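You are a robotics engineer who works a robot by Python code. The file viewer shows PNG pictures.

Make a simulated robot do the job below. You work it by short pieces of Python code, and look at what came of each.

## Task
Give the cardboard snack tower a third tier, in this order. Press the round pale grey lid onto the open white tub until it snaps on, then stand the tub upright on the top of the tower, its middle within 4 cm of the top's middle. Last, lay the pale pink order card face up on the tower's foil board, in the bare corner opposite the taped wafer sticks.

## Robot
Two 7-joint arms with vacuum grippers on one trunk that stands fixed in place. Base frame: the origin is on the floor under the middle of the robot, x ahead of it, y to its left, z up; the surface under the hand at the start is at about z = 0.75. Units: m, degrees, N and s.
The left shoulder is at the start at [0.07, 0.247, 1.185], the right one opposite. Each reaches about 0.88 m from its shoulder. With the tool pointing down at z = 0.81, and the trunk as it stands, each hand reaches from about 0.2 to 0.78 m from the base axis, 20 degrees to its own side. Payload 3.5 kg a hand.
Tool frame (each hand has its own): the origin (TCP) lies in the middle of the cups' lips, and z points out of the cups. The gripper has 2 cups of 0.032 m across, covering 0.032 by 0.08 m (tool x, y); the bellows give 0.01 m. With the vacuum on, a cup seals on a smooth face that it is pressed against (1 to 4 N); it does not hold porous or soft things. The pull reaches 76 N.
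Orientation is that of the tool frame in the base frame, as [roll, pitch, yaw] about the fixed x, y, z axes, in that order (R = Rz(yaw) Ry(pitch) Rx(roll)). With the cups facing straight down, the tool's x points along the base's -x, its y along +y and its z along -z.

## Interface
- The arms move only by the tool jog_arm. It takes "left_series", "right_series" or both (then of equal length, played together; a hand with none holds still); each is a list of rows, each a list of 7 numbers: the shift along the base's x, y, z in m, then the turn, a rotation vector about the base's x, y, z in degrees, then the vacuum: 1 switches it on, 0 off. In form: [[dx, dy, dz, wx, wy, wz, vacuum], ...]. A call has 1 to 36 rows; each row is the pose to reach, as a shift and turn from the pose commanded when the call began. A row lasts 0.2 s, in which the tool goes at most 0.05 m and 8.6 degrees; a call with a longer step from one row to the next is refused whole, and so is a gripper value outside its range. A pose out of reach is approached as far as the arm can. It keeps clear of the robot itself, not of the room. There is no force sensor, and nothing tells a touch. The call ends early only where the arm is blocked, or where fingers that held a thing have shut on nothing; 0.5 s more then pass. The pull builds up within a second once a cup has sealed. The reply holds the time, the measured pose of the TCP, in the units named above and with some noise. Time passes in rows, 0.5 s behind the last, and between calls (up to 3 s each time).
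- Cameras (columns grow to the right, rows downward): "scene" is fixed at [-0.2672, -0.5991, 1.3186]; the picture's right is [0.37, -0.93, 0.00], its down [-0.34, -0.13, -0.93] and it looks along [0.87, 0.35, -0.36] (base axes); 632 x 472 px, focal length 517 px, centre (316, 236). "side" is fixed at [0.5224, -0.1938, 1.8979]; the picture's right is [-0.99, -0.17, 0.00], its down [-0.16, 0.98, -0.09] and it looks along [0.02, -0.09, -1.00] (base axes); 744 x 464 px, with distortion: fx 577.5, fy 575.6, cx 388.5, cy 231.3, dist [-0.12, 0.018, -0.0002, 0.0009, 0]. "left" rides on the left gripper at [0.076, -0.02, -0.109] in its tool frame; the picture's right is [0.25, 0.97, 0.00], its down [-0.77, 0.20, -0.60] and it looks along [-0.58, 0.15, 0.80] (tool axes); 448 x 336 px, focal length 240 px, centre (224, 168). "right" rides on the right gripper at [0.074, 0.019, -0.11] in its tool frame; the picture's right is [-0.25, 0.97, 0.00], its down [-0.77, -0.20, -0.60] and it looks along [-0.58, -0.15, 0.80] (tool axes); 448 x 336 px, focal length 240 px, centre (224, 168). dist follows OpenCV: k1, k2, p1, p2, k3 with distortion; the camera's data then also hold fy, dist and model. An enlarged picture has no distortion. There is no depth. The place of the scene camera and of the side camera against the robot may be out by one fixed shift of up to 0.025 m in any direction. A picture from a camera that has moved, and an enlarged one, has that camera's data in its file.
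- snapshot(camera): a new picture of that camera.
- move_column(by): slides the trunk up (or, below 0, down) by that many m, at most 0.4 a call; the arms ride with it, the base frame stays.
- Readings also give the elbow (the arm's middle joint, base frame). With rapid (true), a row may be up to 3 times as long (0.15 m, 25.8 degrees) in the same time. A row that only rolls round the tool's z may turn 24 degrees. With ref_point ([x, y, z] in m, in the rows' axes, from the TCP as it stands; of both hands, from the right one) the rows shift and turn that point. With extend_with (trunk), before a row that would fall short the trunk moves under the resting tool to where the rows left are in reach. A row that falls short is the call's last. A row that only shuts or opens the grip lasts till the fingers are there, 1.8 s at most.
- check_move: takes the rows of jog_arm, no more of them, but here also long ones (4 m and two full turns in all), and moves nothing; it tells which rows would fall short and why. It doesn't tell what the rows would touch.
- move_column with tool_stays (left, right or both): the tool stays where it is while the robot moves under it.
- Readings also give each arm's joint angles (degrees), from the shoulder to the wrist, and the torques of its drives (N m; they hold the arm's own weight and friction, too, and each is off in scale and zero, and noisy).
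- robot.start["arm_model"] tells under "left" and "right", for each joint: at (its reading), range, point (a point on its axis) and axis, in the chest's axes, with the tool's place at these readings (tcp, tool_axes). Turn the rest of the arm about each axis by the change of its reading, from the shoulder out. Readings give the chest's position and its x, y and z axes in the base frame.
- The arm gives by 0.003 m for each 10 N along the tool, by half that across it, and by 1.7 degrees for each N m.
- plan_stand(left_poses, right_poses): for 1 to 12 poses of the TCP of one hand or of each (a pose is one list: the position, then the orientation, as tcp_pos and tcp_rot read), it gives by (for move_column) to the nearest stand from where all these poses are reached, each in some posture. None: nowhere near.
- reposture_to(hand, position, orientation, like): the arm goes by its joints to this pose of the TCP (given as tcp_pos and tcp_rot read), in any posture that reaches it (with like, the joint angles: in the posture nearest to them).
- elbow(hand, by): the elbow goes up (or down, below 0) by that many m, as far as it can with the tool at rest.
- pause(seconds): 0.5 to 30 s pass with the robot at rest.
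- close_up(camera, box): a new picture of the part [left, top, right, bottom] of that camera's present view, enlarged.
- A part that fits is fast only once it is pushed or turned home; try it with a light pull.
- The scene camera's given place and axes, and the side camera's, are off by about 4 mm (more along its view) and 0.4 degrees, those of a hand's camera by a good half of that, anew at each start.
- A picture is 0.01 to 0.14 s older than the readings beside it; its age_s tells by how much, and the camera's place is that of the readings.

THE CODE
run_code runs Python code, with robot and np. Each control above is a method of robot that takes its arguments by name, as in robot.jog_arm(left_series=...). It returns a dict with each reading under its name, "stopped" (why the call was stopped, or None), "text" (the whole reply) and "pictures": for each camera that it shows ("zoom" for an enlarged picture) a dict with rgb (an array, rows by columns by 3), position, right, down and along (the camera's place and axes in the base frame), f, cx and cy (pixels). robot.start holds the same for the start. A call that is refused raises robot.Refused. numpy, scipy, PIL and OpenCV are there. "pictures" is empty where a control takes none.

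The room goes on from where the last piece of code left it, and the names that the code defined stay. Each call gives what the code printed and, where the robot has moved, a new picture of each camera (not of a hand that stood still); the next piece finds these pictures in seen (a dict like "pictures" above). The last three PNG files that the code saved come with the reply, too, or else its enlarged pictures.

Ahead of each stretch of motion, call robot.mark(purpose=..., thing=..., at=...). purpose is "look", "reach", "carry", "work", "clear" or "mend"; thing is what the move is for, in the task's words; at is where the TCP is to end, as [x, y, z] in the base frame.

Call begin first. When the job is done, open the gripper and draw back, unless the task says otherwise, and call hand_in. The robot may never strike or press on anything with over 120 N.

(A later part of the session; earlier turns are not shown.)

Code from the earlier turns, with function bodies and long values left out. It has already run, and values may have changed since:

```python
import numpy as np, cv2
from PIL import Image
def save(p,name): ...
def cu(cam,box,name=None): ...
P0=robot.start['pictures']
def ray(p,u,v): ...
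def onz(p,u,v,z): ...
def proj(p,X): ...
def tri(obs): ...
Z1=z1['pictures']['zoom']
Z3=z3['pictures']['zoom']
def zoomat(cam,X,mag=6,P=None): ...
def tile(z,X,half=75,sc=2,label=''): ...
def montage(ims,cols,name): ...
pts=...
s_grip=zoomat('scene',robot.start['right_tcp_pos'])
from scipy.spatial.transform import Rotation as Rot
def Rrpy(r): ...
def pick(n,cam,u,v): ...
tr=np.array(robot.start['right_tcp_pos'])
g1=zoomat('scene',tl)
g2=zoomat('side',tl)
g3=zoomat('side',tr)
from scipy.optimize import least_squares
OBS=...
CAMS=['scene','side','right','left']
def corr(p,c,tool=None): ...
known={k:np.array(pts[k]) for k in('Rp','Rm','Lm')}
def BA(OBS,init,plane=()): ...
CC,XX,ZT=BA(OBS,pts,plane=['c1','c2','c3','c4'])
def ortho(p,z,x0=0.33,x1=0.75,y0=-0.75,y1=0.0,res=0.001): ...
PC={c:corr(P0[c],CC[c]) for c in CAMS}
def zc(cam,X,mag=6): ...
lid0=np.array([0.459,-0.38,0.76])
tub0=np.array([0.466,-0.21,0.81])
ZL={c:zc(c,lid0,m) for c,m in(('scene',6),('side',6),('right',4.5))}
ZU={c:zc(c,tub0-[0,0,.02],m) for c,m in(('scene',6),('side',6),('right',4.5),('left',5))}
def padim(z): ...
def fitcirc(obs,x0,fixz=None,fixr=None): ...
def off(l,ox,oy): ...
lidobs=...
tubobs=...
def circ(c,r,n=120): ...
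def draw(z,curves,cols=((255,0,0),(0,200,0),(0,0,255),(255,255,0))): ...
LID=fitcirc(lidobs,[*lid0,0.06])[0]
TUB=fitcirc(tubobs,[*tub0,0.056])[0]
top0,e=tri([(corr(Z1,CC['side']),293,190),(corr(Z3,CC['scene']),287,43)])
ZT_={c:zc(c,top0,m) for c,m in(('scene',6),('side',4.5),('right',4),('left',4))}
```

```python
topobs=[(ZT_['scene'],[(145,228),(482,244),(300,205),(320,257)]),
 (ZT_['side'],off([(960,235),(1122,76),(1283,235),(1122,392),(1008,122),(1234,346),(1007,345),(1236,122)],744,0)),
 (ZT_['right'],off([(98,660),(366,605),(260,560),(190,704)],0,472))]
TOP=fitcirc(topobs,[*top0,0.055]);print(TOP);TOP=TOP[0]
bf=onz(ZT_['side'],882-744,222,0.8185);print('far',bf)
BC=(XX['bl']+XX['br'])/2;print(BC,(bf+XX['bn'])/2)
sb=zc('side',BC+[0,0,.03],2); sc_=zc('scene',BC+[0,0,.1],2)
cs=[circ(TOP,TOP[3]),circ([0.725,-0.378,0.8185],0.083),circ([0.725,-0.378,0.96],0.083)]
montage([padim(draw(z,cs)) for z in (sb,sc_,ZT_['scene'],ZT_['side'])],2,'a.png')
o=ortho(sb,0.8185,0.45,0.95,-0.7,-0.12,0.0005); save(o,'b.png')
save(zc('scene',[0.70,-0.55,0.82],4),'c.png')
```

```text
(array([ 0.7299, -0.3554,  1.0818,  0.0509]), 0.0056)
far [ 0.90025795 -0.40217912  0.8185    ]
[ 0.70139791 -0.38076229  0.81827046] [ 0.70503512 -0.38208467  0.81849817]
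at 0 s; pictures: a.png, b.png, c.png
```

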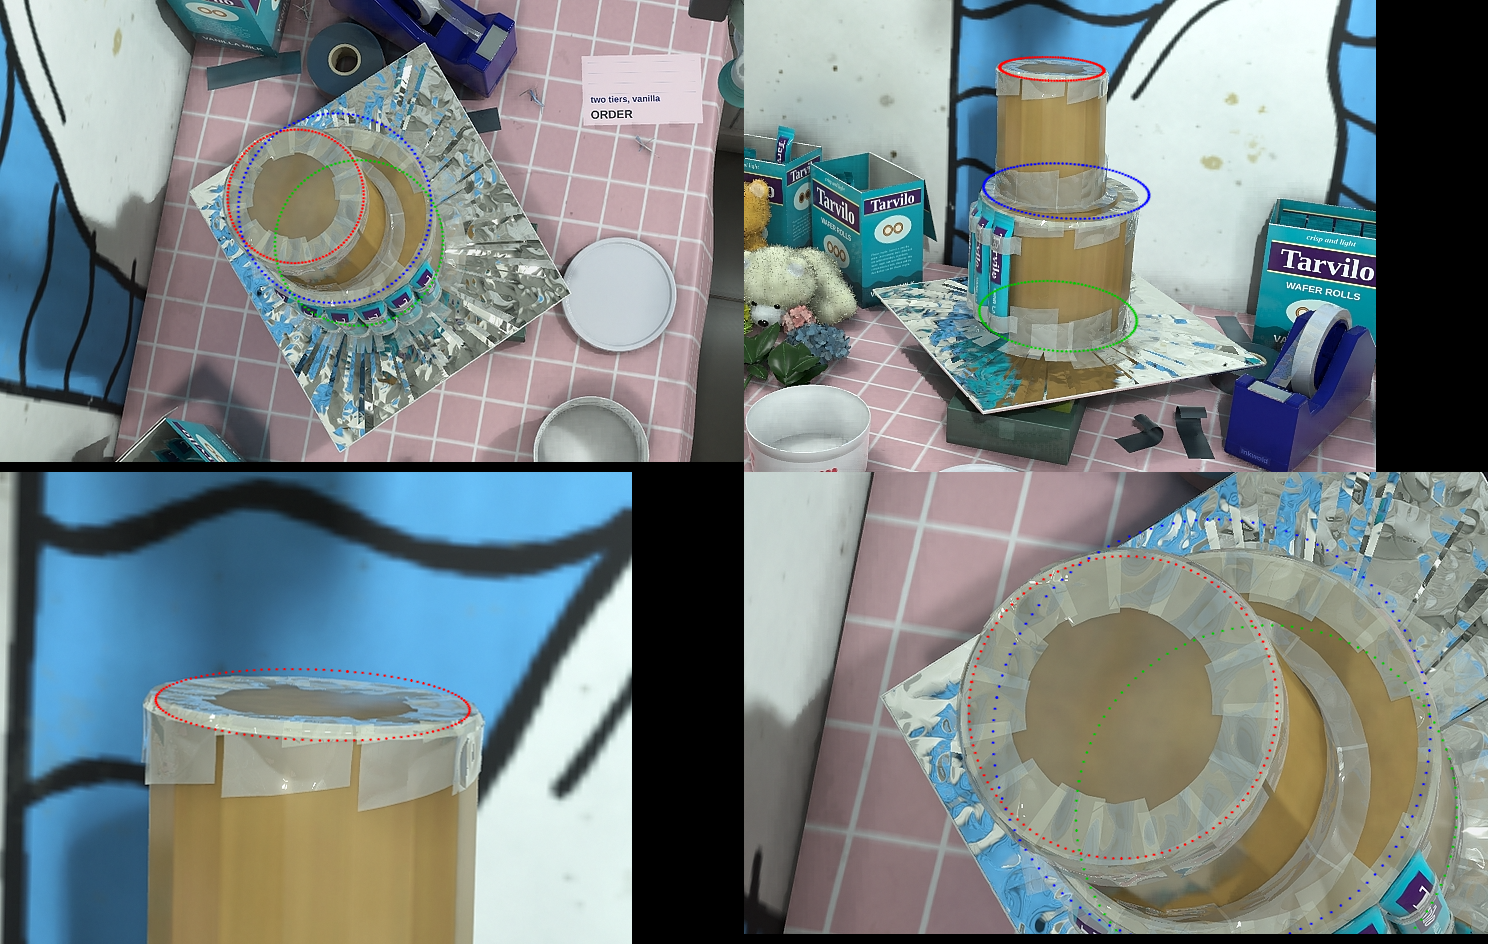

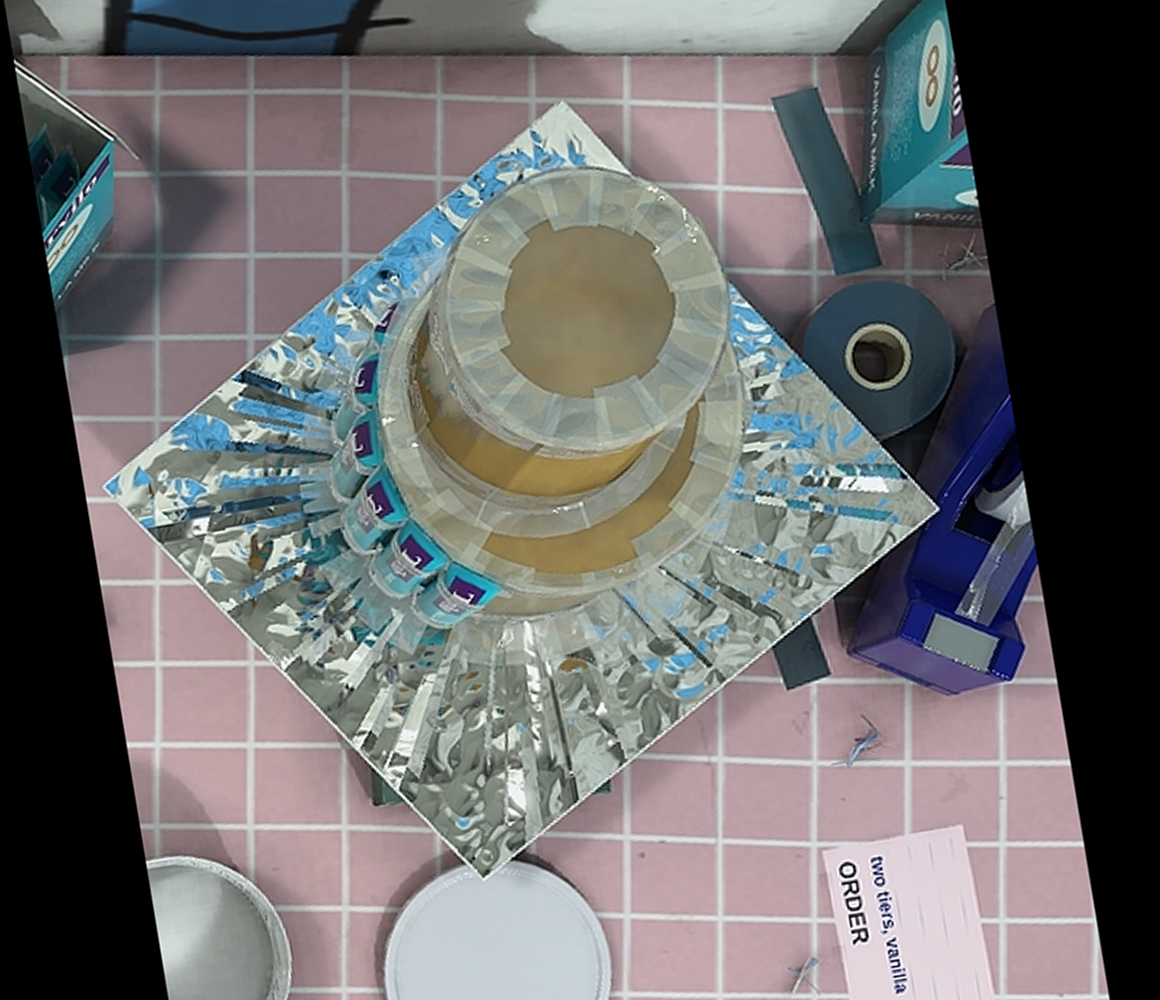

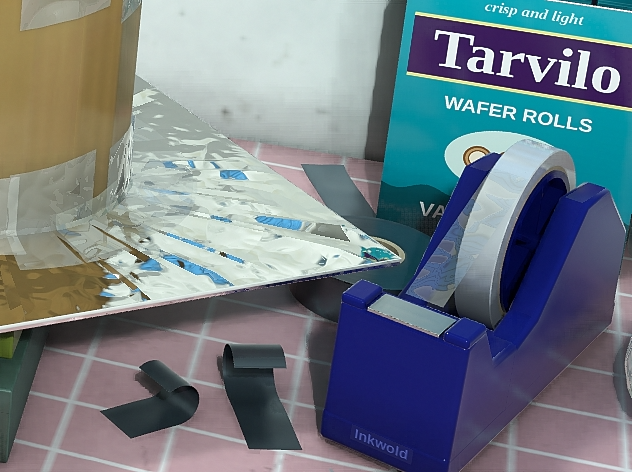

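```python
def circ3(x,n=240):
    a=np.linspace(0,2*np.pi,n); R=Rot.from_rotvec([x[4],x[5],0]).as_matrix()
    return np.array(x[:3])+ (np.stack([x[3]*np.cos(a),x[3]*np.sin(a),0*a],-1))@R.T
def fitc3(obs,x0,free=(0,1,2,3,4,5)):
    x0=np.array(x0,float); free=list(free)
    def res(y):
        x=x0.copy(); x[free]=y; r=[]; C=circ3(x,721)
        for p,l in obs:
            q=proj(p,C); dist=np.dot(x[:3]-p['position'],p['along'])
            for uv in l:
                i=np.argmin(((q[:-1]-uv)**2).sum(1)); t=q[i+1]-q[i]; t/=np.linalg.norm(t); d=np.array(uv)-q[i]
                r.append((t[0]*d[1]-t[1]*d[0])*dist/p['f'])
        return np.array(r)
    s=least_squares(res,x0[free],x_scale=0.001,diff_step=None); x=x0.copy(); x[free]=s.x
    return x,float(np.sqrt((s.fun**2).mean()))
topobs=[(ZT_['scene'],[(147,226),(480,243),(300,205),(320,256)]),topobs[1],(ZT_['right'],off([(101,662),(366,605),(262,564),(190,704)],0,472)),(ZT_['left'],off([(860,592),(922,690),(870,726),(760,551)],744,472))]
TP,e=fitc3(topobs,[0.73,-0.355,1.082,0.053,0.001,0.001]);print(TP.round(4),np.degrees(TP[4:]),e)
t1obs=[(ZT_['side'],off([(1441,270),(1240,76),(1385,135),(1400,392),(1070,415)],744,0)),(corr(Z3,CC['scene']),[(377,178),(213,170),(295,200)])]
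T1,e=fitc3(t1obs,[0.72,-0.37,0.95,0.08,0,0],free=(0,1,2,3));print(T1.round(4),e)
gz=zc('scene',tr+[0,0,0.07],3.2); gs=zc('side',tr+[0,0,0.1],3.5)
montage([padim(draw(z,[circ3(TP,100),circ3(T1,100),circ([*T1[:2],0.8185],T1[3])])) for z in (ZT_['scene'],ZT_['side'],ZT_['right'],sc_)],2,'a.png')
montage([padim(draw(z,[circ(tr+[0,0,h],0.04,60) for h in (0.05,0.1,0.135,0.16)])) for z in (gz,gs)],2,'b.png')
D=[180,0,180]
for nm,ps in {'lid':[[0.46,-0.38,0.755]+D,[0.465,-0.21,0.785]+D],'top':[[0.73,-0.355,1.17]+D,[0.73,-0.355,1.13]+D],'card':[[0.47,-0.603,0.745,180,0,100],[0.70,-0.51,0.815,180,0,85]],'card2':[[0.47,-0.603,0.745,180,0,-80],[0.70,-0.51,0.815,180,0,-95]]}.items():
    print(nm,robot.plan_stand(right_poses=ps)['text'])
```

```text
[ 0.7303 -0.3553  1.082   0.0537 -0.0075  0.072 ] [-0.43237604  4.12282162] 0.0008829054622144048
[ 0.7176 -0.3732  0.9563  0.0798  0.      0.    ] 0.0006950818303332124
lid by: 0.0
top by: None
card by: None
card2 by: None
at 0 s; pictures: scene, side, a.png, b.png
```

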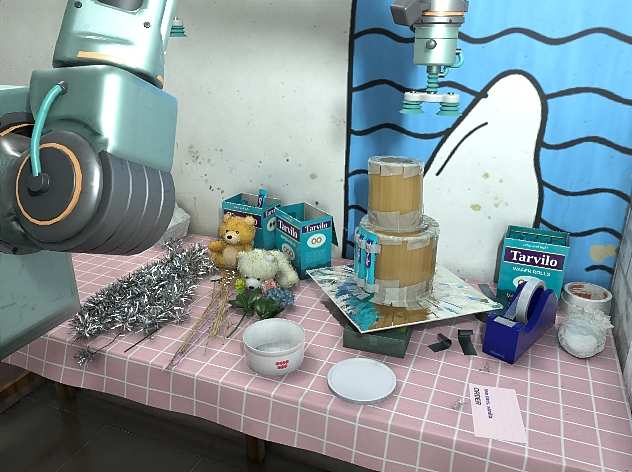

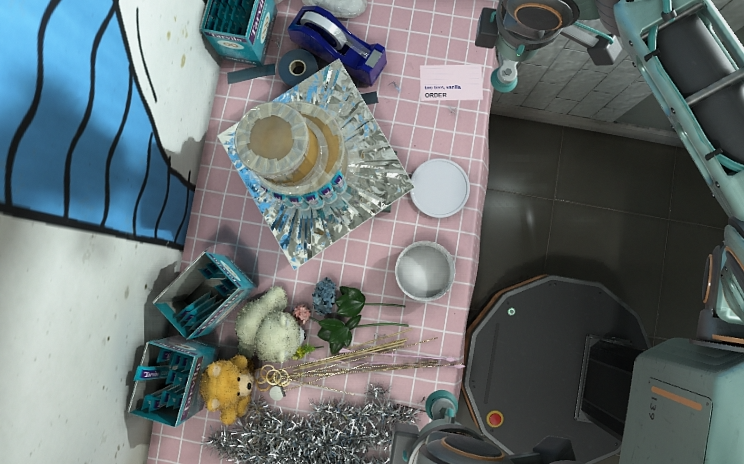

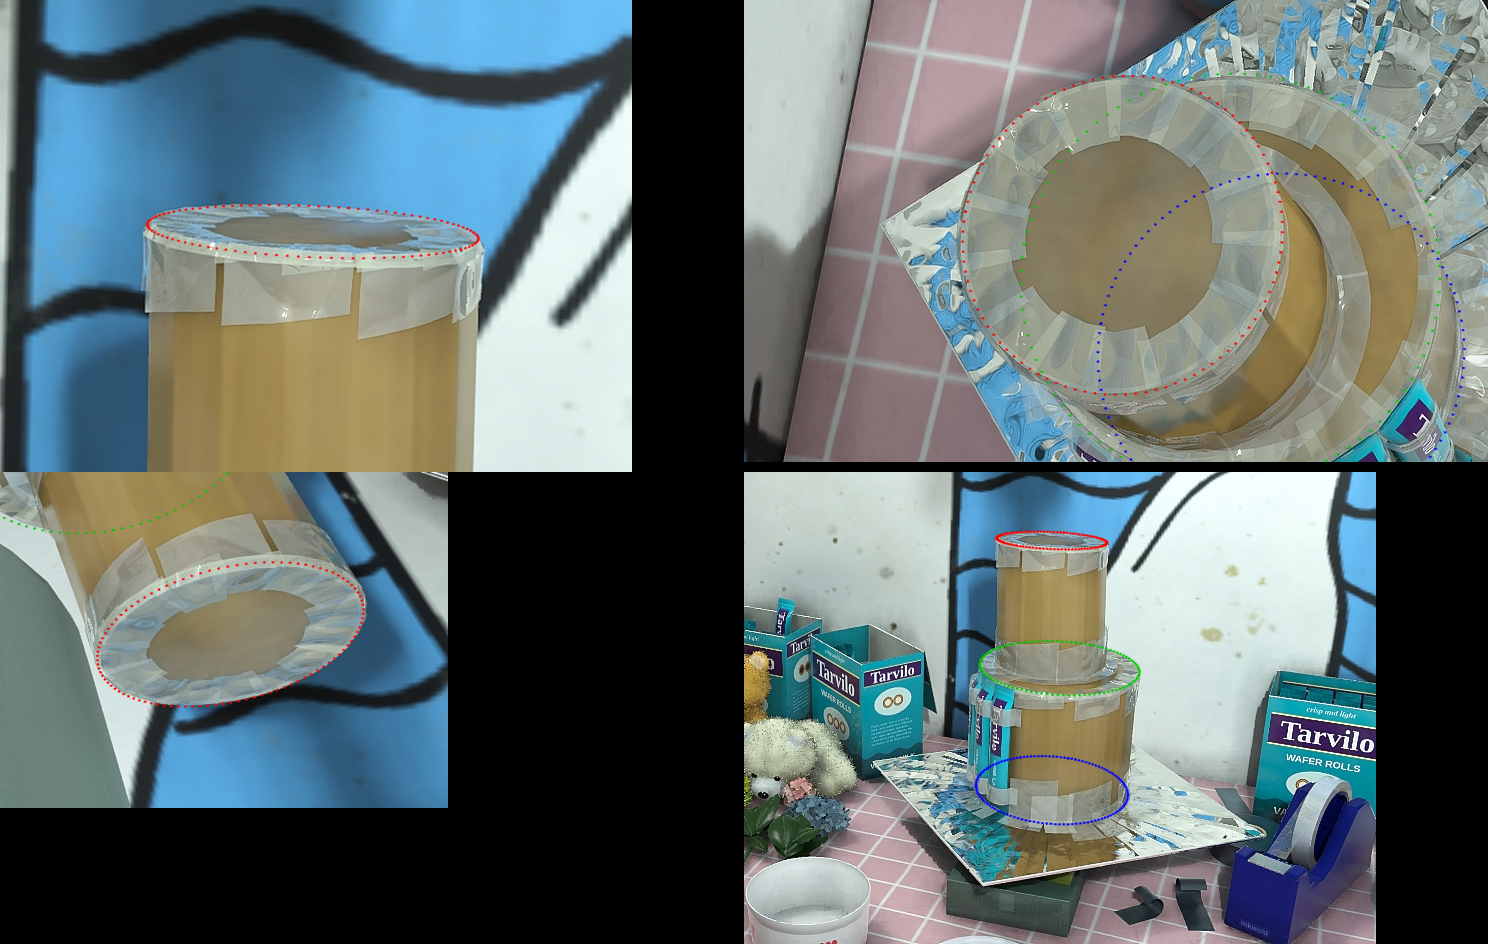

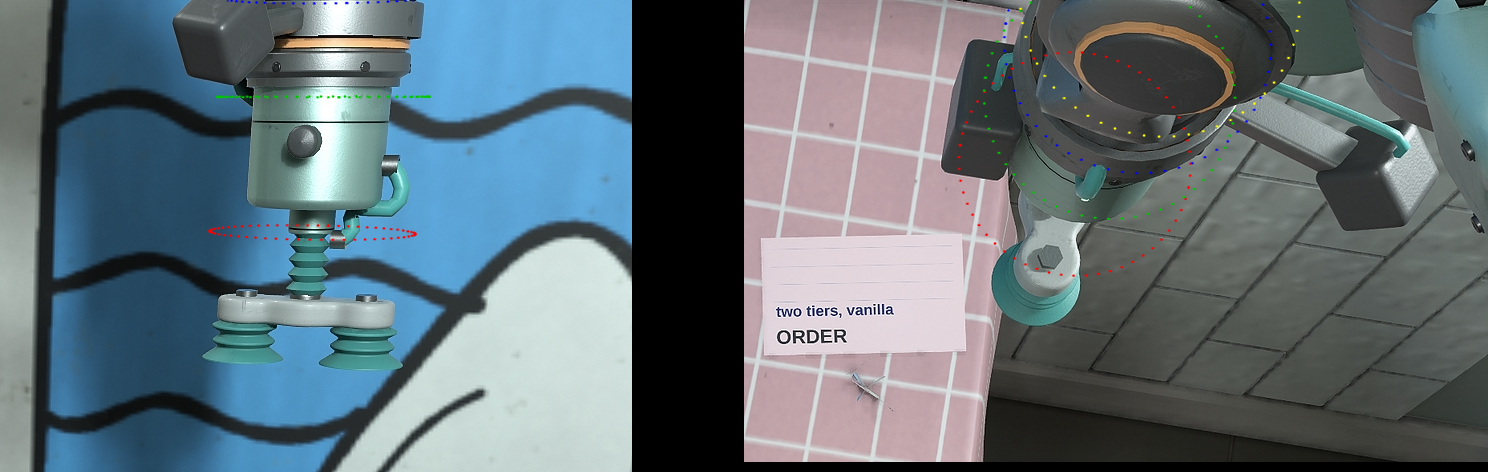

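```python
AM=robot.start['arm_model']['right']
def fk(q,AM=AM,allp=False):
    R=np.eye(3);t=np.zeros(3);P=[];A=[]
    for i in range(7):
        p=np.array(AM['point'][i]);a=np.array(AM['axis'][i]);a=a/np.linalg.norm(a)
        P.append(R@p+t);A.append(R@a)
        Ri=Rot.from_rotvec(a*np.radians(q[i]-AM['at'][i])).as_matrix()
        t=t+R@(p-Ri@p);R=R@Ri
    pos=R@np.array(AM['tcp'])+t; Rt=R@np.array(AM['tool_axes']).T
    return (pos,Rt,np.array(P),np.array(A)) if allp else (pos,Rt)
q0=np.array(AM['at'])
for q4 in (2,5,10,15,20,25,30,40,50):
    q=q0.copy();q[3]=q4;_,_,P,_=fk(q,allp=True);print(q4,np.linalg.norm(P[5]-P[1]).round(4))
for x in (0.69,0.70,0.71,0.715,0.72,0.725,0.73):
    print(x,robot.plan_stand(right_poses=[[x,-0.353,1.138]+D])['text'], '|',robot.plan_stand(right_poses=[[x,-0.353,1.138,180,-4,180]])['text'])
print(Rrpy([180,-4,180])[:,2])
for x in (0.65,0.66,0.67,0.68,0.69):
    print(x,robot.plan_stand(right_poses=[[x,-0.51,0.82,180,0,100]])['text'])
d=np.array([0.72,-0.353,1.138])-tr
print(robot.check_move(right_series=[[*d,0,0,0,0]])['text'])
d=np.array([0.68,-0.51,0.82])-tr
print(robot.check_move(right_series=[[*d,0,0,80,0]])['text'])
```

```text
2 0.6666
5 0.6677
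10 0.6685
15 0.6681
20 0.6664
25 0.6635
30 0.6593
40 0.6472
50 0.6303
0.69 by: 0.1 | by: 0.1
0.7 by: 0.1 | by: 0.1
0.71 by: 0.1 | by: None
0.715 by: 0.1 | by: None
0.72 by: None | by: None
0.725 by: None | by: None
0.73 by: None | by: None
[-6.97564737e-02  1.31007384e-16 -9.97564050e-01]
0.65 by: -0.1
0.66 by: -0.1
0.67 by: -0.2
0.68 by: None
0.69 by: None
every row is in reach
every row is in reach
at 0 s; pictures: scene, side
```

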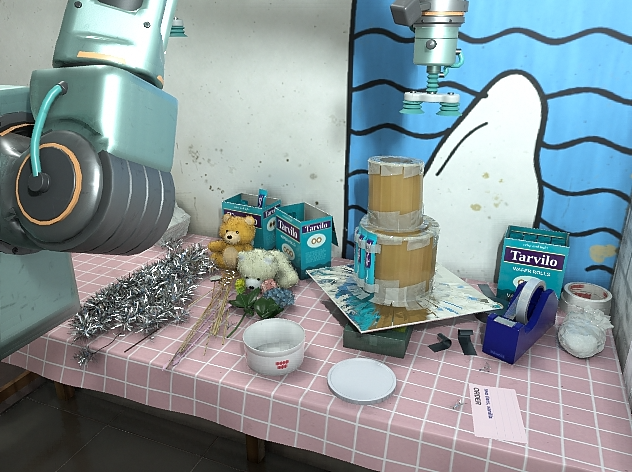

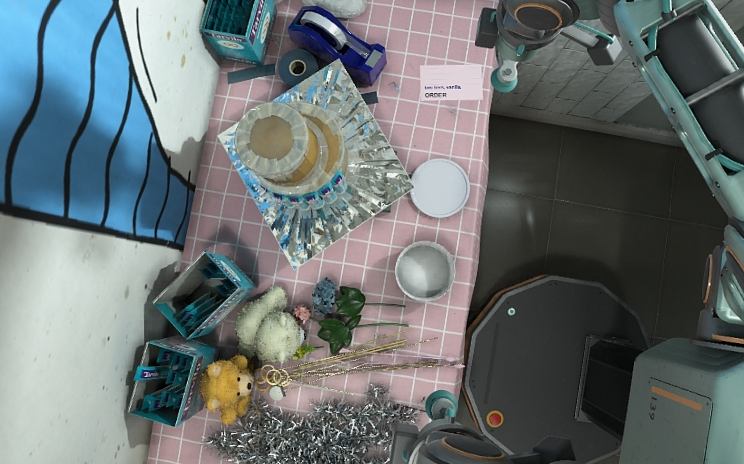

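```python
from scipy.interpolate import CubicSpline, PchipInterpolator
CMD={'p':tr.copy(),'R':Rrpy([180,0,180])}
def mkrows(way,vac,step=0.04,Rend=None,n=None,ease=True,rspan=(0,1)):
    W=np.vstack([CMD['p']]+[np.array(w,float) for w in way])
    s=np.r_[0,np.cumsum(np.linalg.norm(np.diff(W,axis=0),axis=1)+1e-9)]
    sp=PchipInterpolator(s,W); ss=np.linspace(0,s[-1],600); Q=sp(ss)
    L=np.r_[0,np.cumsum(np.linalg.norm(np.diff(Q,axis=0),axis=1)+1e-12)]
    rv=np.zeros(3) if Rend is None else Rot.from_matrix(Rend@CMD['R'].T).as_rotvec(degrees=True)
    if n is None: n=max(2,int(np.ceil(max(L[-1]/step,np.linalg.norm(rv)/7/(rspan[1]-rspan[0]))*(1.5 if ease else 1))))
    t=np.arange(1,n+1)/n; u=3*t**2-2*t**3 if ease else t
    Pp=sp(np.interp(u*L[-1],L,ss)); ur=np.clip((u-rspan[0])/(rspan[1]-rspan[0]),0,1)
    return [[*map(float,p-CMD['p']),*map(float,rv*k),vac] for p,k in zip(Pp,ur)]
LOG=[]
def show(r):
    print('stopped',r['stopped'],'t',r['clock'],'cmd',CMD['p'].round(4),'pos',r['right_tcp_pos'],'rot',r['right_tcp_rot'])
    print(' q',r['right_joint angles'],'tau',r['right_joint torques'],'elbow',r['right_elbow'],'chest',r['chest position'])
def run(rows,**k):
    r=robot.jog_arm(right_series=rows,**k)
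    CMD['p']=CMD['p']+rows[-1][:3]; CMD['R']=Rot.from_rotvec(rows[-1][3:6],degrees=True).as_matrix()@CMD['R']
    LOG.append(r); show(r)
    if r['stopped']: print(r['text'])
    return r
G=np.array([LID[0]-0.010,LID[1]+0.0002,0.785])
rows=mkrows([[G[0]-0.002,G[1]-0.006,0.90],G],0,step=0.046)
ck=robot.check_move(right_series=rows)['text'];print(len(rows),ck)
if 'every row' in ck:
    robot.mark(purpose='reach',thing='round pale grey lid',at=[float(G[0]),float(G[1]),0.754])
    r=run(rows)
```

```text
15 every row is in reach
stopped None t 3.5 cmd [ 0.4502 -0.3801  0.785 ] pos [0.4477, -0.3792, 0.7853] rot [-180.0, 0.1, -180.0]
 q [106.4, -5.2, -34.5, 107.5, -34.4, -2.1, -4.8] tau [23.65, 0.31, -2.1, -1.84, 0.11, -0.03, 0.22] elbow [0.4219, -0.2282, 1.2613] chest [0.0002, -0.0006, 1.1866]
at 4 s; pictures: scene, right, side
```

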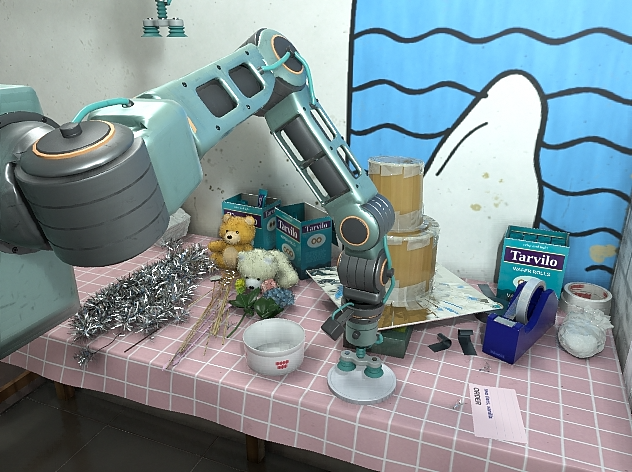

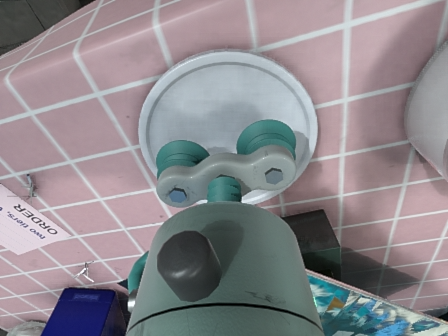

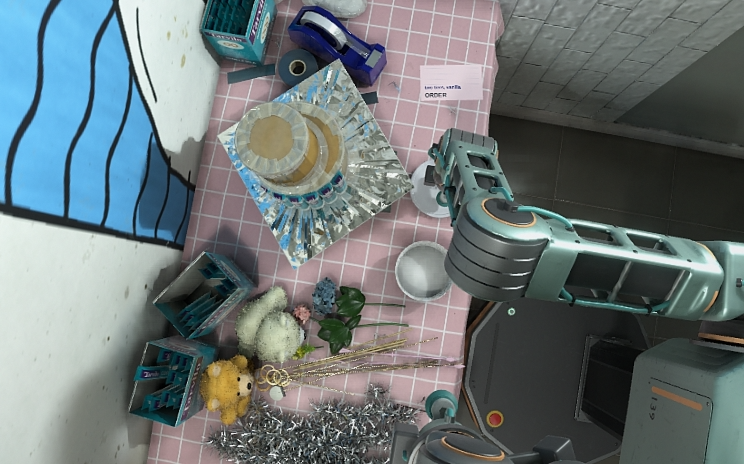

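```python
s=robot.snapshot(camera='right'); print(s.keys()); print(s['text'])
for i in range(4):
    s=robot.snapshot(camera='right'); print(s.get('clock'),s.get('right_tcp_pos'),s.get('right_tcp_rot'),s['pictures']['right']['position'])
print(fk(r['right_joint angles'])[0]+r['chest position'])
Rt0=Rrpy([180,0,180])
def hcorr(p):
    R=CMD['R']@Rt0.T; c=CC['right']; return corr(p,np.r_[R@c[:3],R@c[3:]])
h=hcorr(cu('right',[110,35,340,215])); s1=zc('scene',[0.455,-0.38,0.78],6); s2=zc('side',[0.48,-0.38,0.82],5)
h2=hcorr(s['pictures']['right'])
tp=np.array(r['right_tcp_pos'])
cs=[circ(LID,LID[3]),circ(tp+[0,.024,0],.016,40),circ(tp-[0,.024,0],.016,40),np.array([XX[k] for k in('c1','c4','bn')])]
montage([padim(draw(z,cs)) for z in (h,s1,s2,h2)],2,'a.png')
```

```text
dict_keys(['stopped', 'text', 'taken', 'pictures'])
taken
None None None [ 0.373  -0.3595  0.8932]
None None None [ 0.373  -0.3595  0.8932]
None None None [ 0.373  -0.3595  0.8932]
None None None [ 0.373  -0.3595  0.8932]
[ 0.4487542  -0.3798414   0.78541769]
at 4 s; pictures: a.png
```

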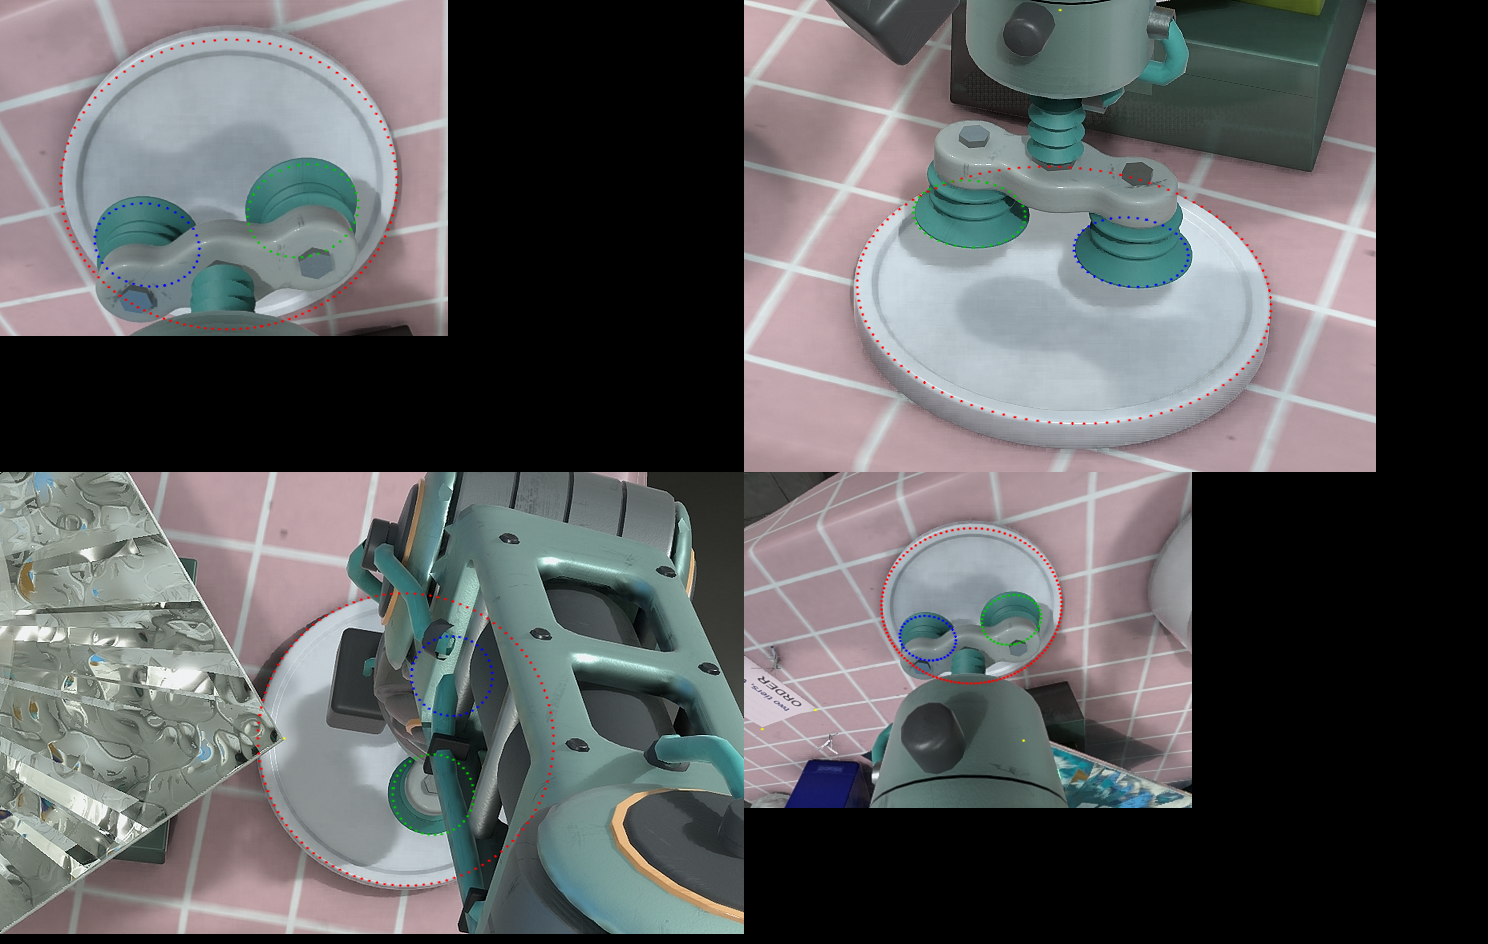

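```python
CMD['p']=np.array([0.4488,-0.3798,0.785])  # best estimate of the true pose
tgt=np.array([0.4498,-0.380,0.752])
robot.mark(purpose='reach',thing='round pale grey lid',at=tgt.tolist())
rows=mkrows([tgt],1,n=4); 
r=run(rows)
s1=zc('scene',[0.455,-0.38,0.78],6); h=cu('right',[90,35,360,240])
tp=np.array(r['right_tcp_pos'])
cs=[circ(LID,LID[3]),circ(tp+[0,.024,0],.016,40),circ(tp-[0,.024,0],.016,40)]
montage([padim(draw(z,cs)) for z in (h,s1)],2,'a.png'); print(r['text'])
```

```text
stopped None t 4.7 cmd [ 0.4498 -0.38    0.752 ] pos [0.4504, -0.3787, 0.7591] rot [-180.0, 0.0, -180.0]
 q [102.6, -3.9, -33.2, 103.9, -33.2, -1.3, -3.7] tau [-20.8, 1.37, 7.54, 2.45, -0.01, 0.1, 0.28] elbow [0.4243, -0.2383, 1.241] chest [-0.0024, 0.0014, 1.1878]
clock: 4.7
left_tcp_pos: [0.4558, -0.0363, 1.3109]
left_tcp_rot: [-179.9, 0.1, -179.9]
left_joint angles: [161.1, -11.8, 45.5, 74.3, 43.6, -82.0, 3.1]
left_joint torques: [12.3, 9.64, 0.49, -7.39, 0.04, 0.09, 0.06]
left_elbow: [0.2008, 0.1496, 1.5086]
right_tcp_pos: [0.4504, -0.3787, 0.7591]
right_tcp_rot: [-180.0, 0.0, -180.0]
right_joint angles: [102.6, -3.9, -33.2, 103.9, -33.2, -1.3, -3.7]
right_joint torques: [-20.8, 1.37, 7.54, 2.45, -0.01, 0.1, 0.28]
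right_elbow: [0.4243, -0.2383, 1.241]
right joints allow a turn about the tool's z of: [210.0, -180.0]
trunk travel left (down, up): [-0.681, 0.159]
chest position: [-0.0024, 0.0014, 1.1878]
chest axes: [[1.0, 0.0, 0.0017], [0.0, 1.0, -0.0017], [-0.0017, 0.0017, 1.0]]
at 5 s; pictures: scene, right, side, a.png
```

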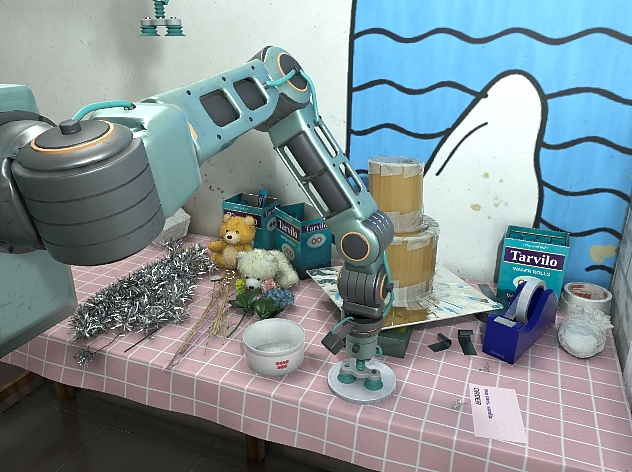

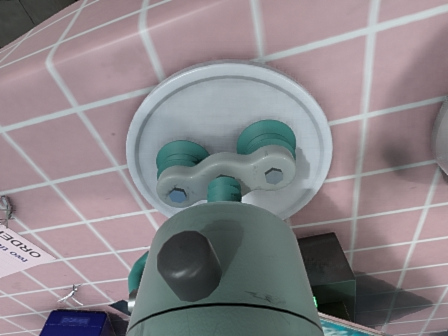

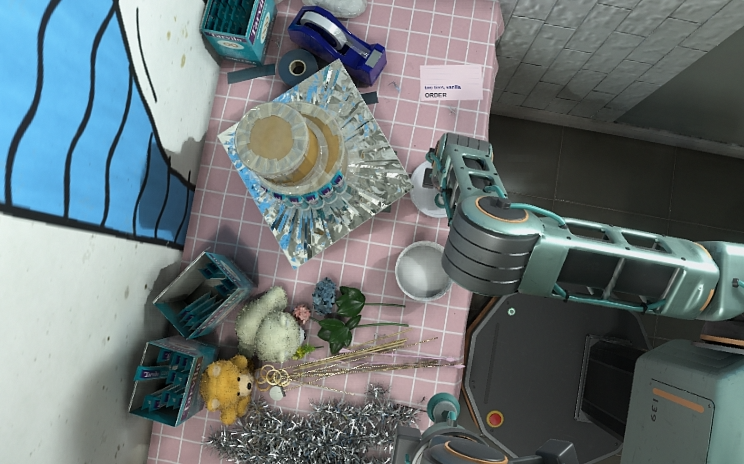

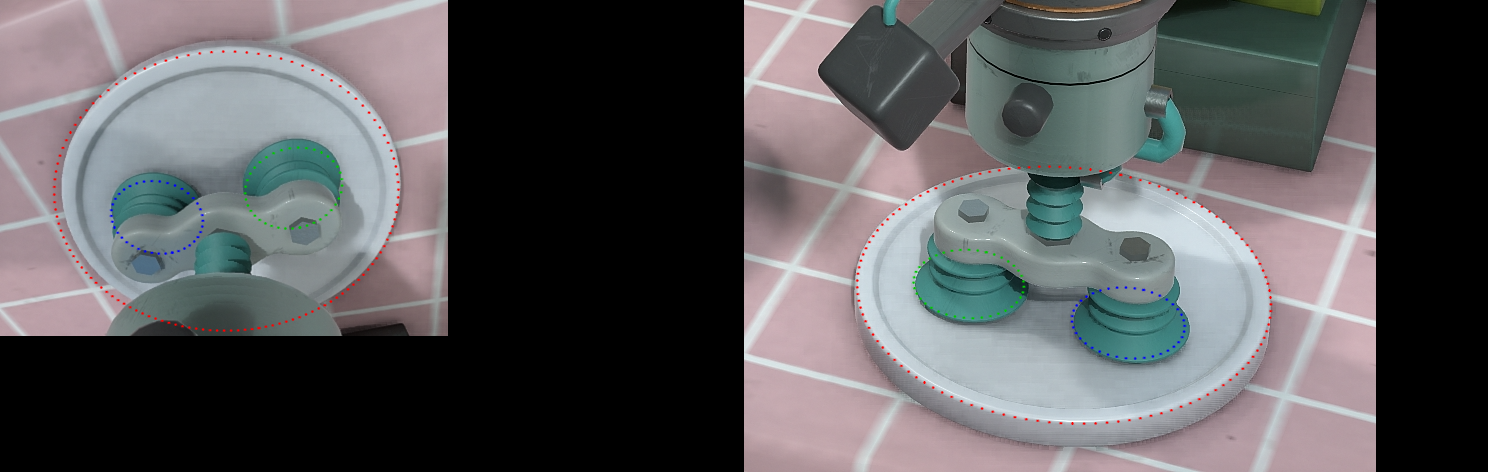

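```python
def jac(q):
    p,R,P,A=fk(q,allp=True); return np.vstack([np.cross(A,p-P).T,A.T])
J=jac(r['right_joint angles']); print(J.round(3))
dt=np.array(LOG[-1]['right_joint torques'])-LOG[-2]['right_joint torques']; print(dt)
F,*_=np.linalg.lstsq(-J[:3].T,dt,rcond=None); print(F, -J[:3].T@F)
for rr in LOG:
    p,R=fk(rr['right_joint angles']); print(p+[0,-0.0007,1.186], np.array(rr['chest axes']).T@p+rr['chest position'], rr['right_tcp_pos'], rr['pictures'].keys())
print(seen['right']['position'],h['position'])
```

```text
[[ 0.429 -0.131  0.    -0.479 -0.017  0.19  -0.   ]
 [ 0.    -0.278  0.5    0.017 -0.267 -0.012 -0.   ]
 [ 0.38  -0.029 -0.157 -0.031 -0.    -0.001  0.   ]
 [ 0.     0.218  0.974  0.064 -0.998 -0.065 -0.005]
 [-1.    -0.     0.068  0.835  0.065 -0.998  0.001]
 [ 0.    -0.976  0.218 -0.547 -0.017 -0.001 -1.   ]]
[-44.45   1.06   9.64   4.29  -0.12   0.13   0.06]
[  2.64422386   7.51505038 108.90195813] [-4.25638265e+01  5.62733062e+00  1.33245881e+01  4.47850862e+00
  2.06556573e+00 -2.96703538e-01  1.69753595e-04]
[ 0.4485542  -0.3799414   0.78481769] [ 0.44871409 -0.37980129  0.78533491] [0.4477, -0.3792, 0.7853] dict_keys([])
[ 0.45033224 -0.38181236  0.75736539] [ 0.44866092 -0.38044104  0.76057884] [0.4504, -0.3787, 0.7591] dict_keys([])
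[ 0.3749 -0.3592  0.869 ] [ 0.3749 -0.3592  0.869 ]
at 5 s; pictures: none, as the robot has not moved
```

```python
hov=np.array([TUB[0]-0.0105,TUB[1]+0.0004,0.821])
rows=mkrows([[0.4496,-0.380,0.766],[0.433,-0.374,0.795],[0.432,-0.335,0.838],[0.450,-0.235,0.842],hov],1,n=13)
print(np.round(np.array(rows)[:,:3]+CMD['p'],3))
robot.mark(purpose='carry',thing='round pale grey lid',at=hov.tolist())
r=run(rows)
s1=zc('scene',[*TUB[:2],0.80],6); s2=zc('side',[*TUB[:2],0.81],6); h=cu('right',[90,35,360,240]); l1=zc('left',[*TUB[:2],0.80],5)
tp=np.array(r['right_tcp_pos'])
cs=[circ(TUB,TUB[3]),circ([*TUB[:2],0.821],0.06)]
montage([padim(draw(z,cs)) for z in (s1,s2,h,l1)],2,'a.png')
```

```text
[[ 0.45  -0.38   0.756]
 [ 0.449 -0.38   0.768]
 [ 0.44  -0.378  0.782]
 [ 0.433 -0.372  0.801]
 [ 0.432 -0.358  0.822]
 [ 0.432 -0.336  0.838]
 [ 0.435 -0.308  0.84 ]
 [ 0.44  -0.281  0.841]
 [ 0.446 -0.256  0.842]
 [ 0.45  -0.234  0.842]
 [ 0.453 -0.22   0.833]
 [ 0.454 -0.213  0.824]
 [ 0.455 -0.21   0.821]]
stopped None t 7.5 cmd [ 0.4546 -0.2102  0.821 ] pos [0.455, -0.2105, 0.821] rot [-180.0, 0.1, -180.0]
 q [120.8, -10.4, -3.2, 115.1, -8.0, -5.4, 8.1] tau [-13.86, 0.26, 1.47, 3.12, -0.06, 0.3, 0.19] elbow [0.3895, -0.1823, 1.3378] chest [0.0003, 0.0003, 1.1848]
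at 8 s; pictures: scene, right, side, a.png
```

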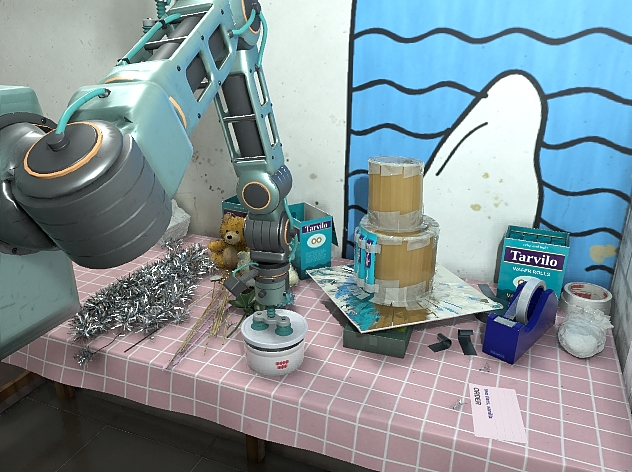

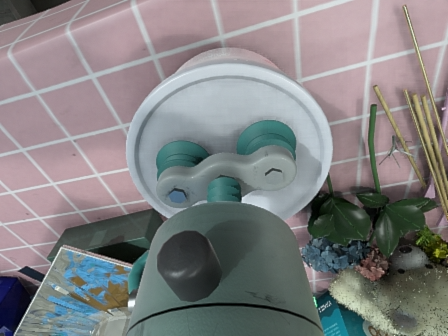

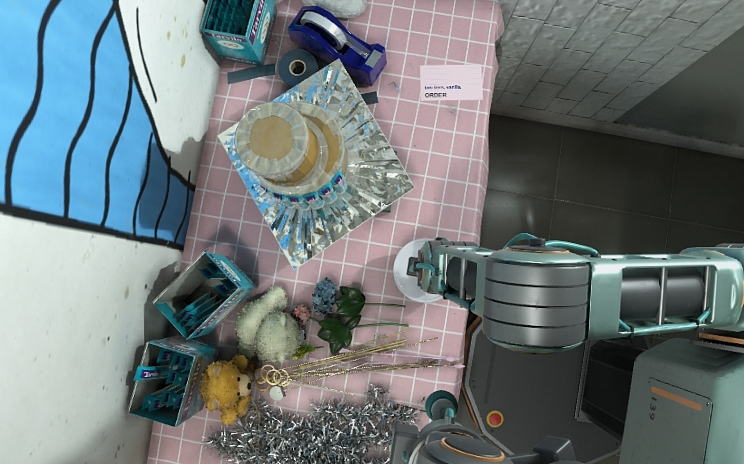

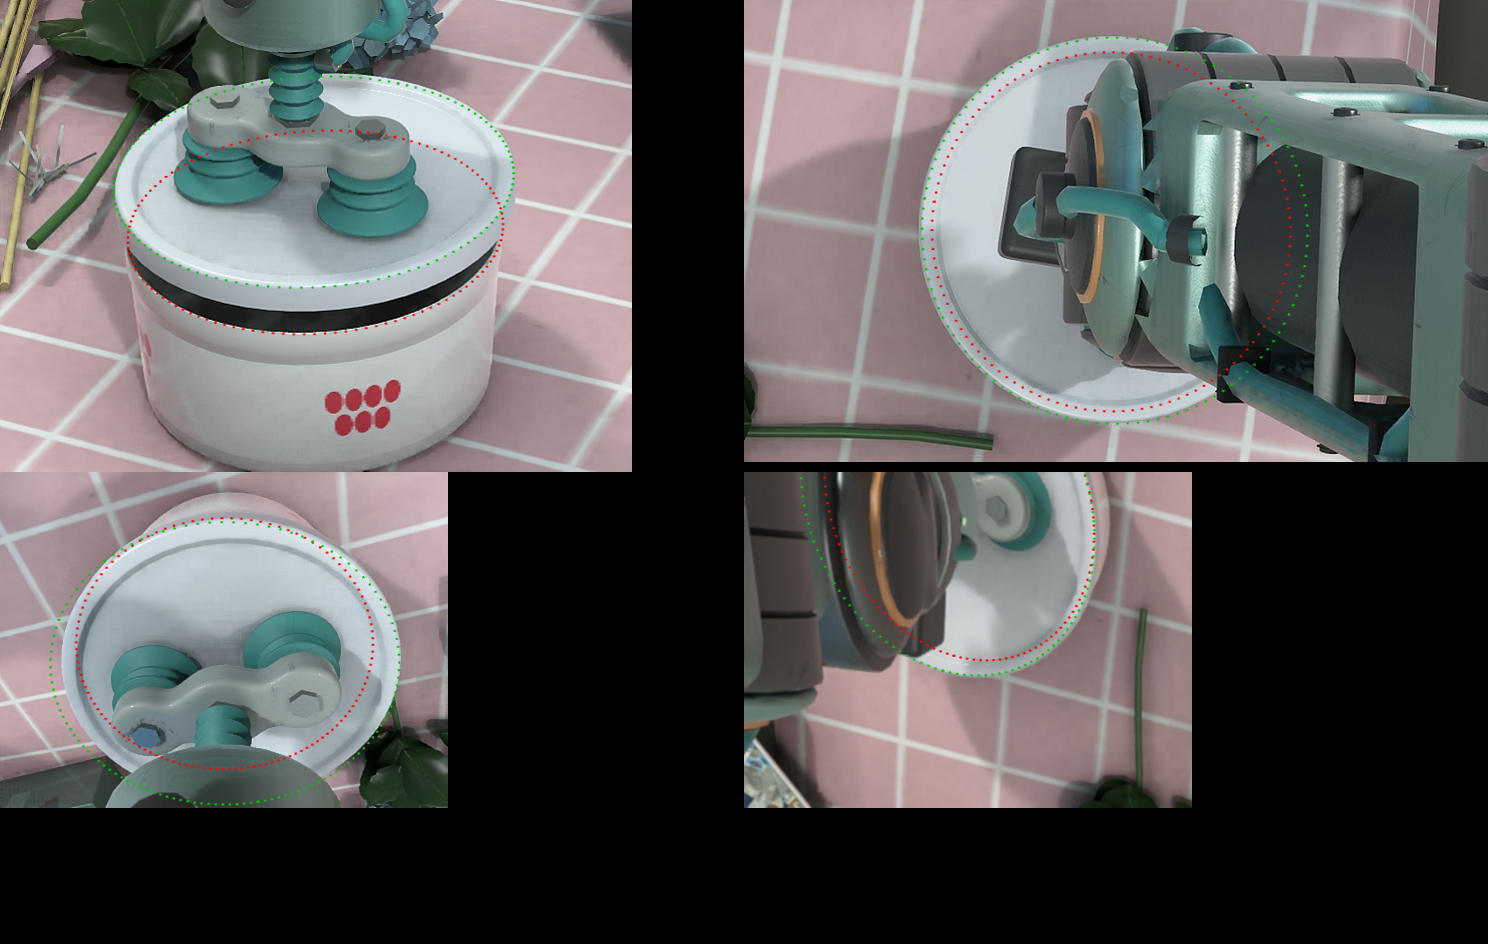

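```python
tgt=CMD['p']+[0.0003,0.0004,0]; tgt[2]=0.793
robot.mark(purpose='work',thing='round pale grey lid onto the open white tub',at=[float(tgt[0]),float(tgt[1]),0.805])
zs=[0.818,0.814,0.810,0.806,0.802,0.798,0.795,0.793]
rows=[[0.0003,0.0004,float(z-CMD['p'][2]),0,0,0,1] for z in zs]
r=run(rows)
s1=zc('scene',[*TUB[:2],0.785],6); s2=zc('side',[*TUB[:2],0.81],6); h=cu('right',[90,25,360,230]); l1=zc('left',[*TUB[:2],0.80],5)
cs=[circ([*TUB[:2],0.805],0.06)]
montage([padim(draw(z,cs)) for z in (s1,s2,h,l1)],2,'a.png'); print(h['position'])
```

```text
stopped None t 9.3 cmd [ 0.4549 -0.2098  0.793 ] pos [0.455, -0.2099, 0.8033] rot [-180.0, 0.1, -180.0]
 q [117.7, -10.3, -3.2, 112.9, -7.7, -4.6, 8.2] tau [-28.96, 0.3, 2.37, 3.48, 0.24, 0.57, 0.17] elbow [0.3976, -0.1845, 1.3198] chest [-0.0026, 0.0021, 1.1858]
[ 0.3813 -0.1878  0.9141]
at 9 s; pictures: scene, right, side, a.png
```

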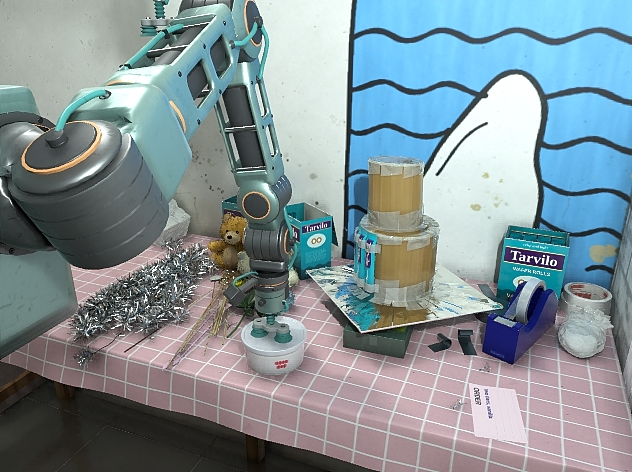

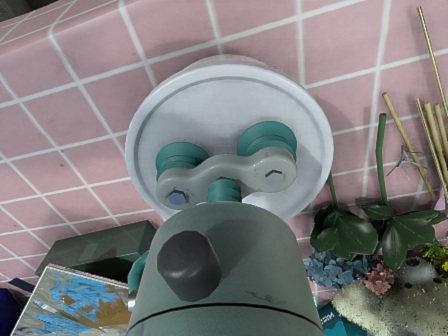

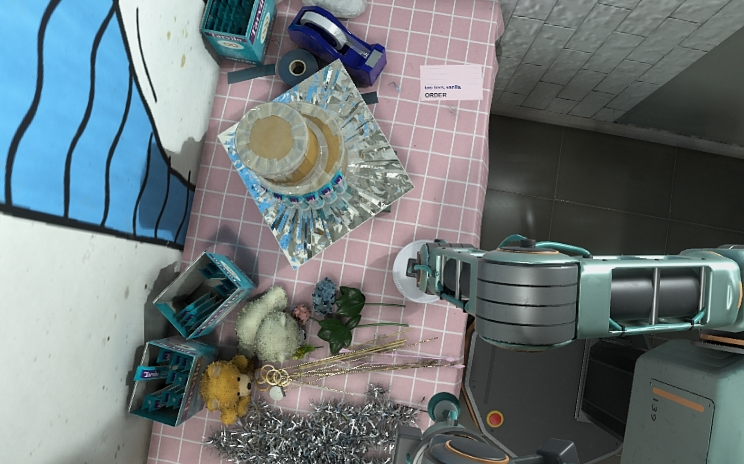

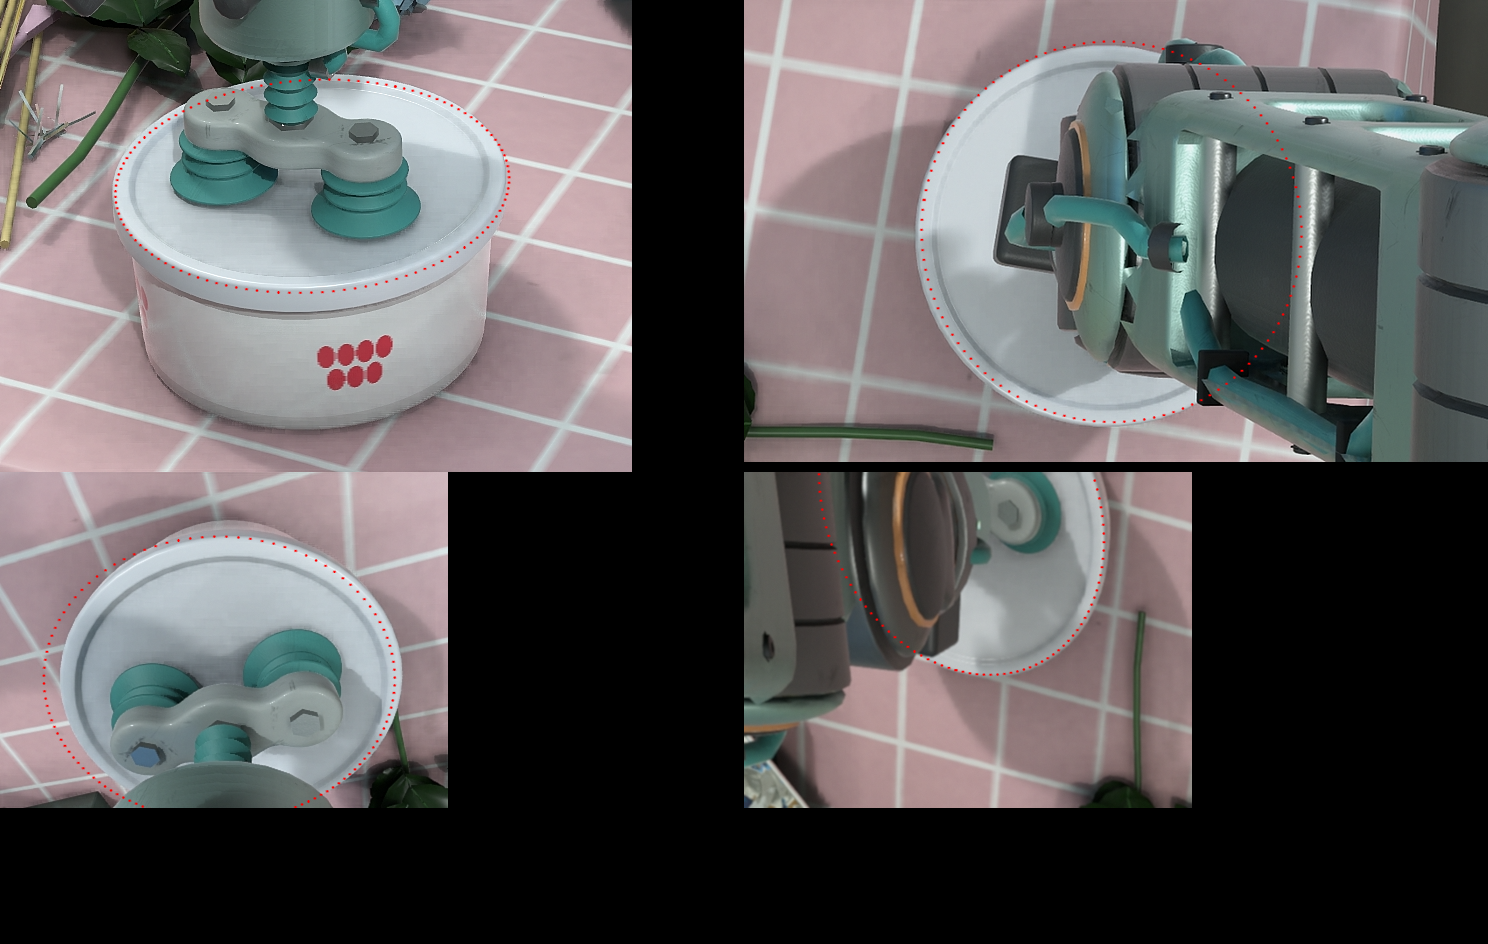

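```python
robot.mark(purpose='work',thing='lid on the white tub (light pull)',at=[float(CMD['p'][0]),float(CMD['p'][1]),0.83])
rows=[[0,0,float(z-CMD['p'][2]),0,0,0,1] for z in (0.799,0.806,0.815,0.824,0.830)]
r=run(rows)
s1=zc('scene',[*TUB[:2],0.805],5); s2=zc('side',[*TUB[:2],0.83],6); h=cu('right',[90,25,360,230]); l1=zc('left',[*TUB[:2],0.80],5)
cs=[circ([*TUB[:2],0.830],0.06)]
montage([padim(draw(z,cs)) for z in (s1,s2,h,l1)],2,'a.png'); print(h['position'])
```

```text
stopped None t 10.8 cmd [ 0.4549 -0.2098  0.83  ] pos [0.456, -0.208, 0.8313] rot [-180.0, 0.1, -180.0]
 q [122.4, -10.4, -2.8, 115.7, -8.0, -6.4, 8.2] tau [-13.82, 0.66, 1.84, 3.56, -0.01, 0.04, 0.14] elbow [0.3842, -0.1847, 1.3452] chest [0.0007, -0.0001, 1.1857]
[ 0.3794 -0.1891  0.9399]
at 11 s; pictures: scene, right, side, a.png
```

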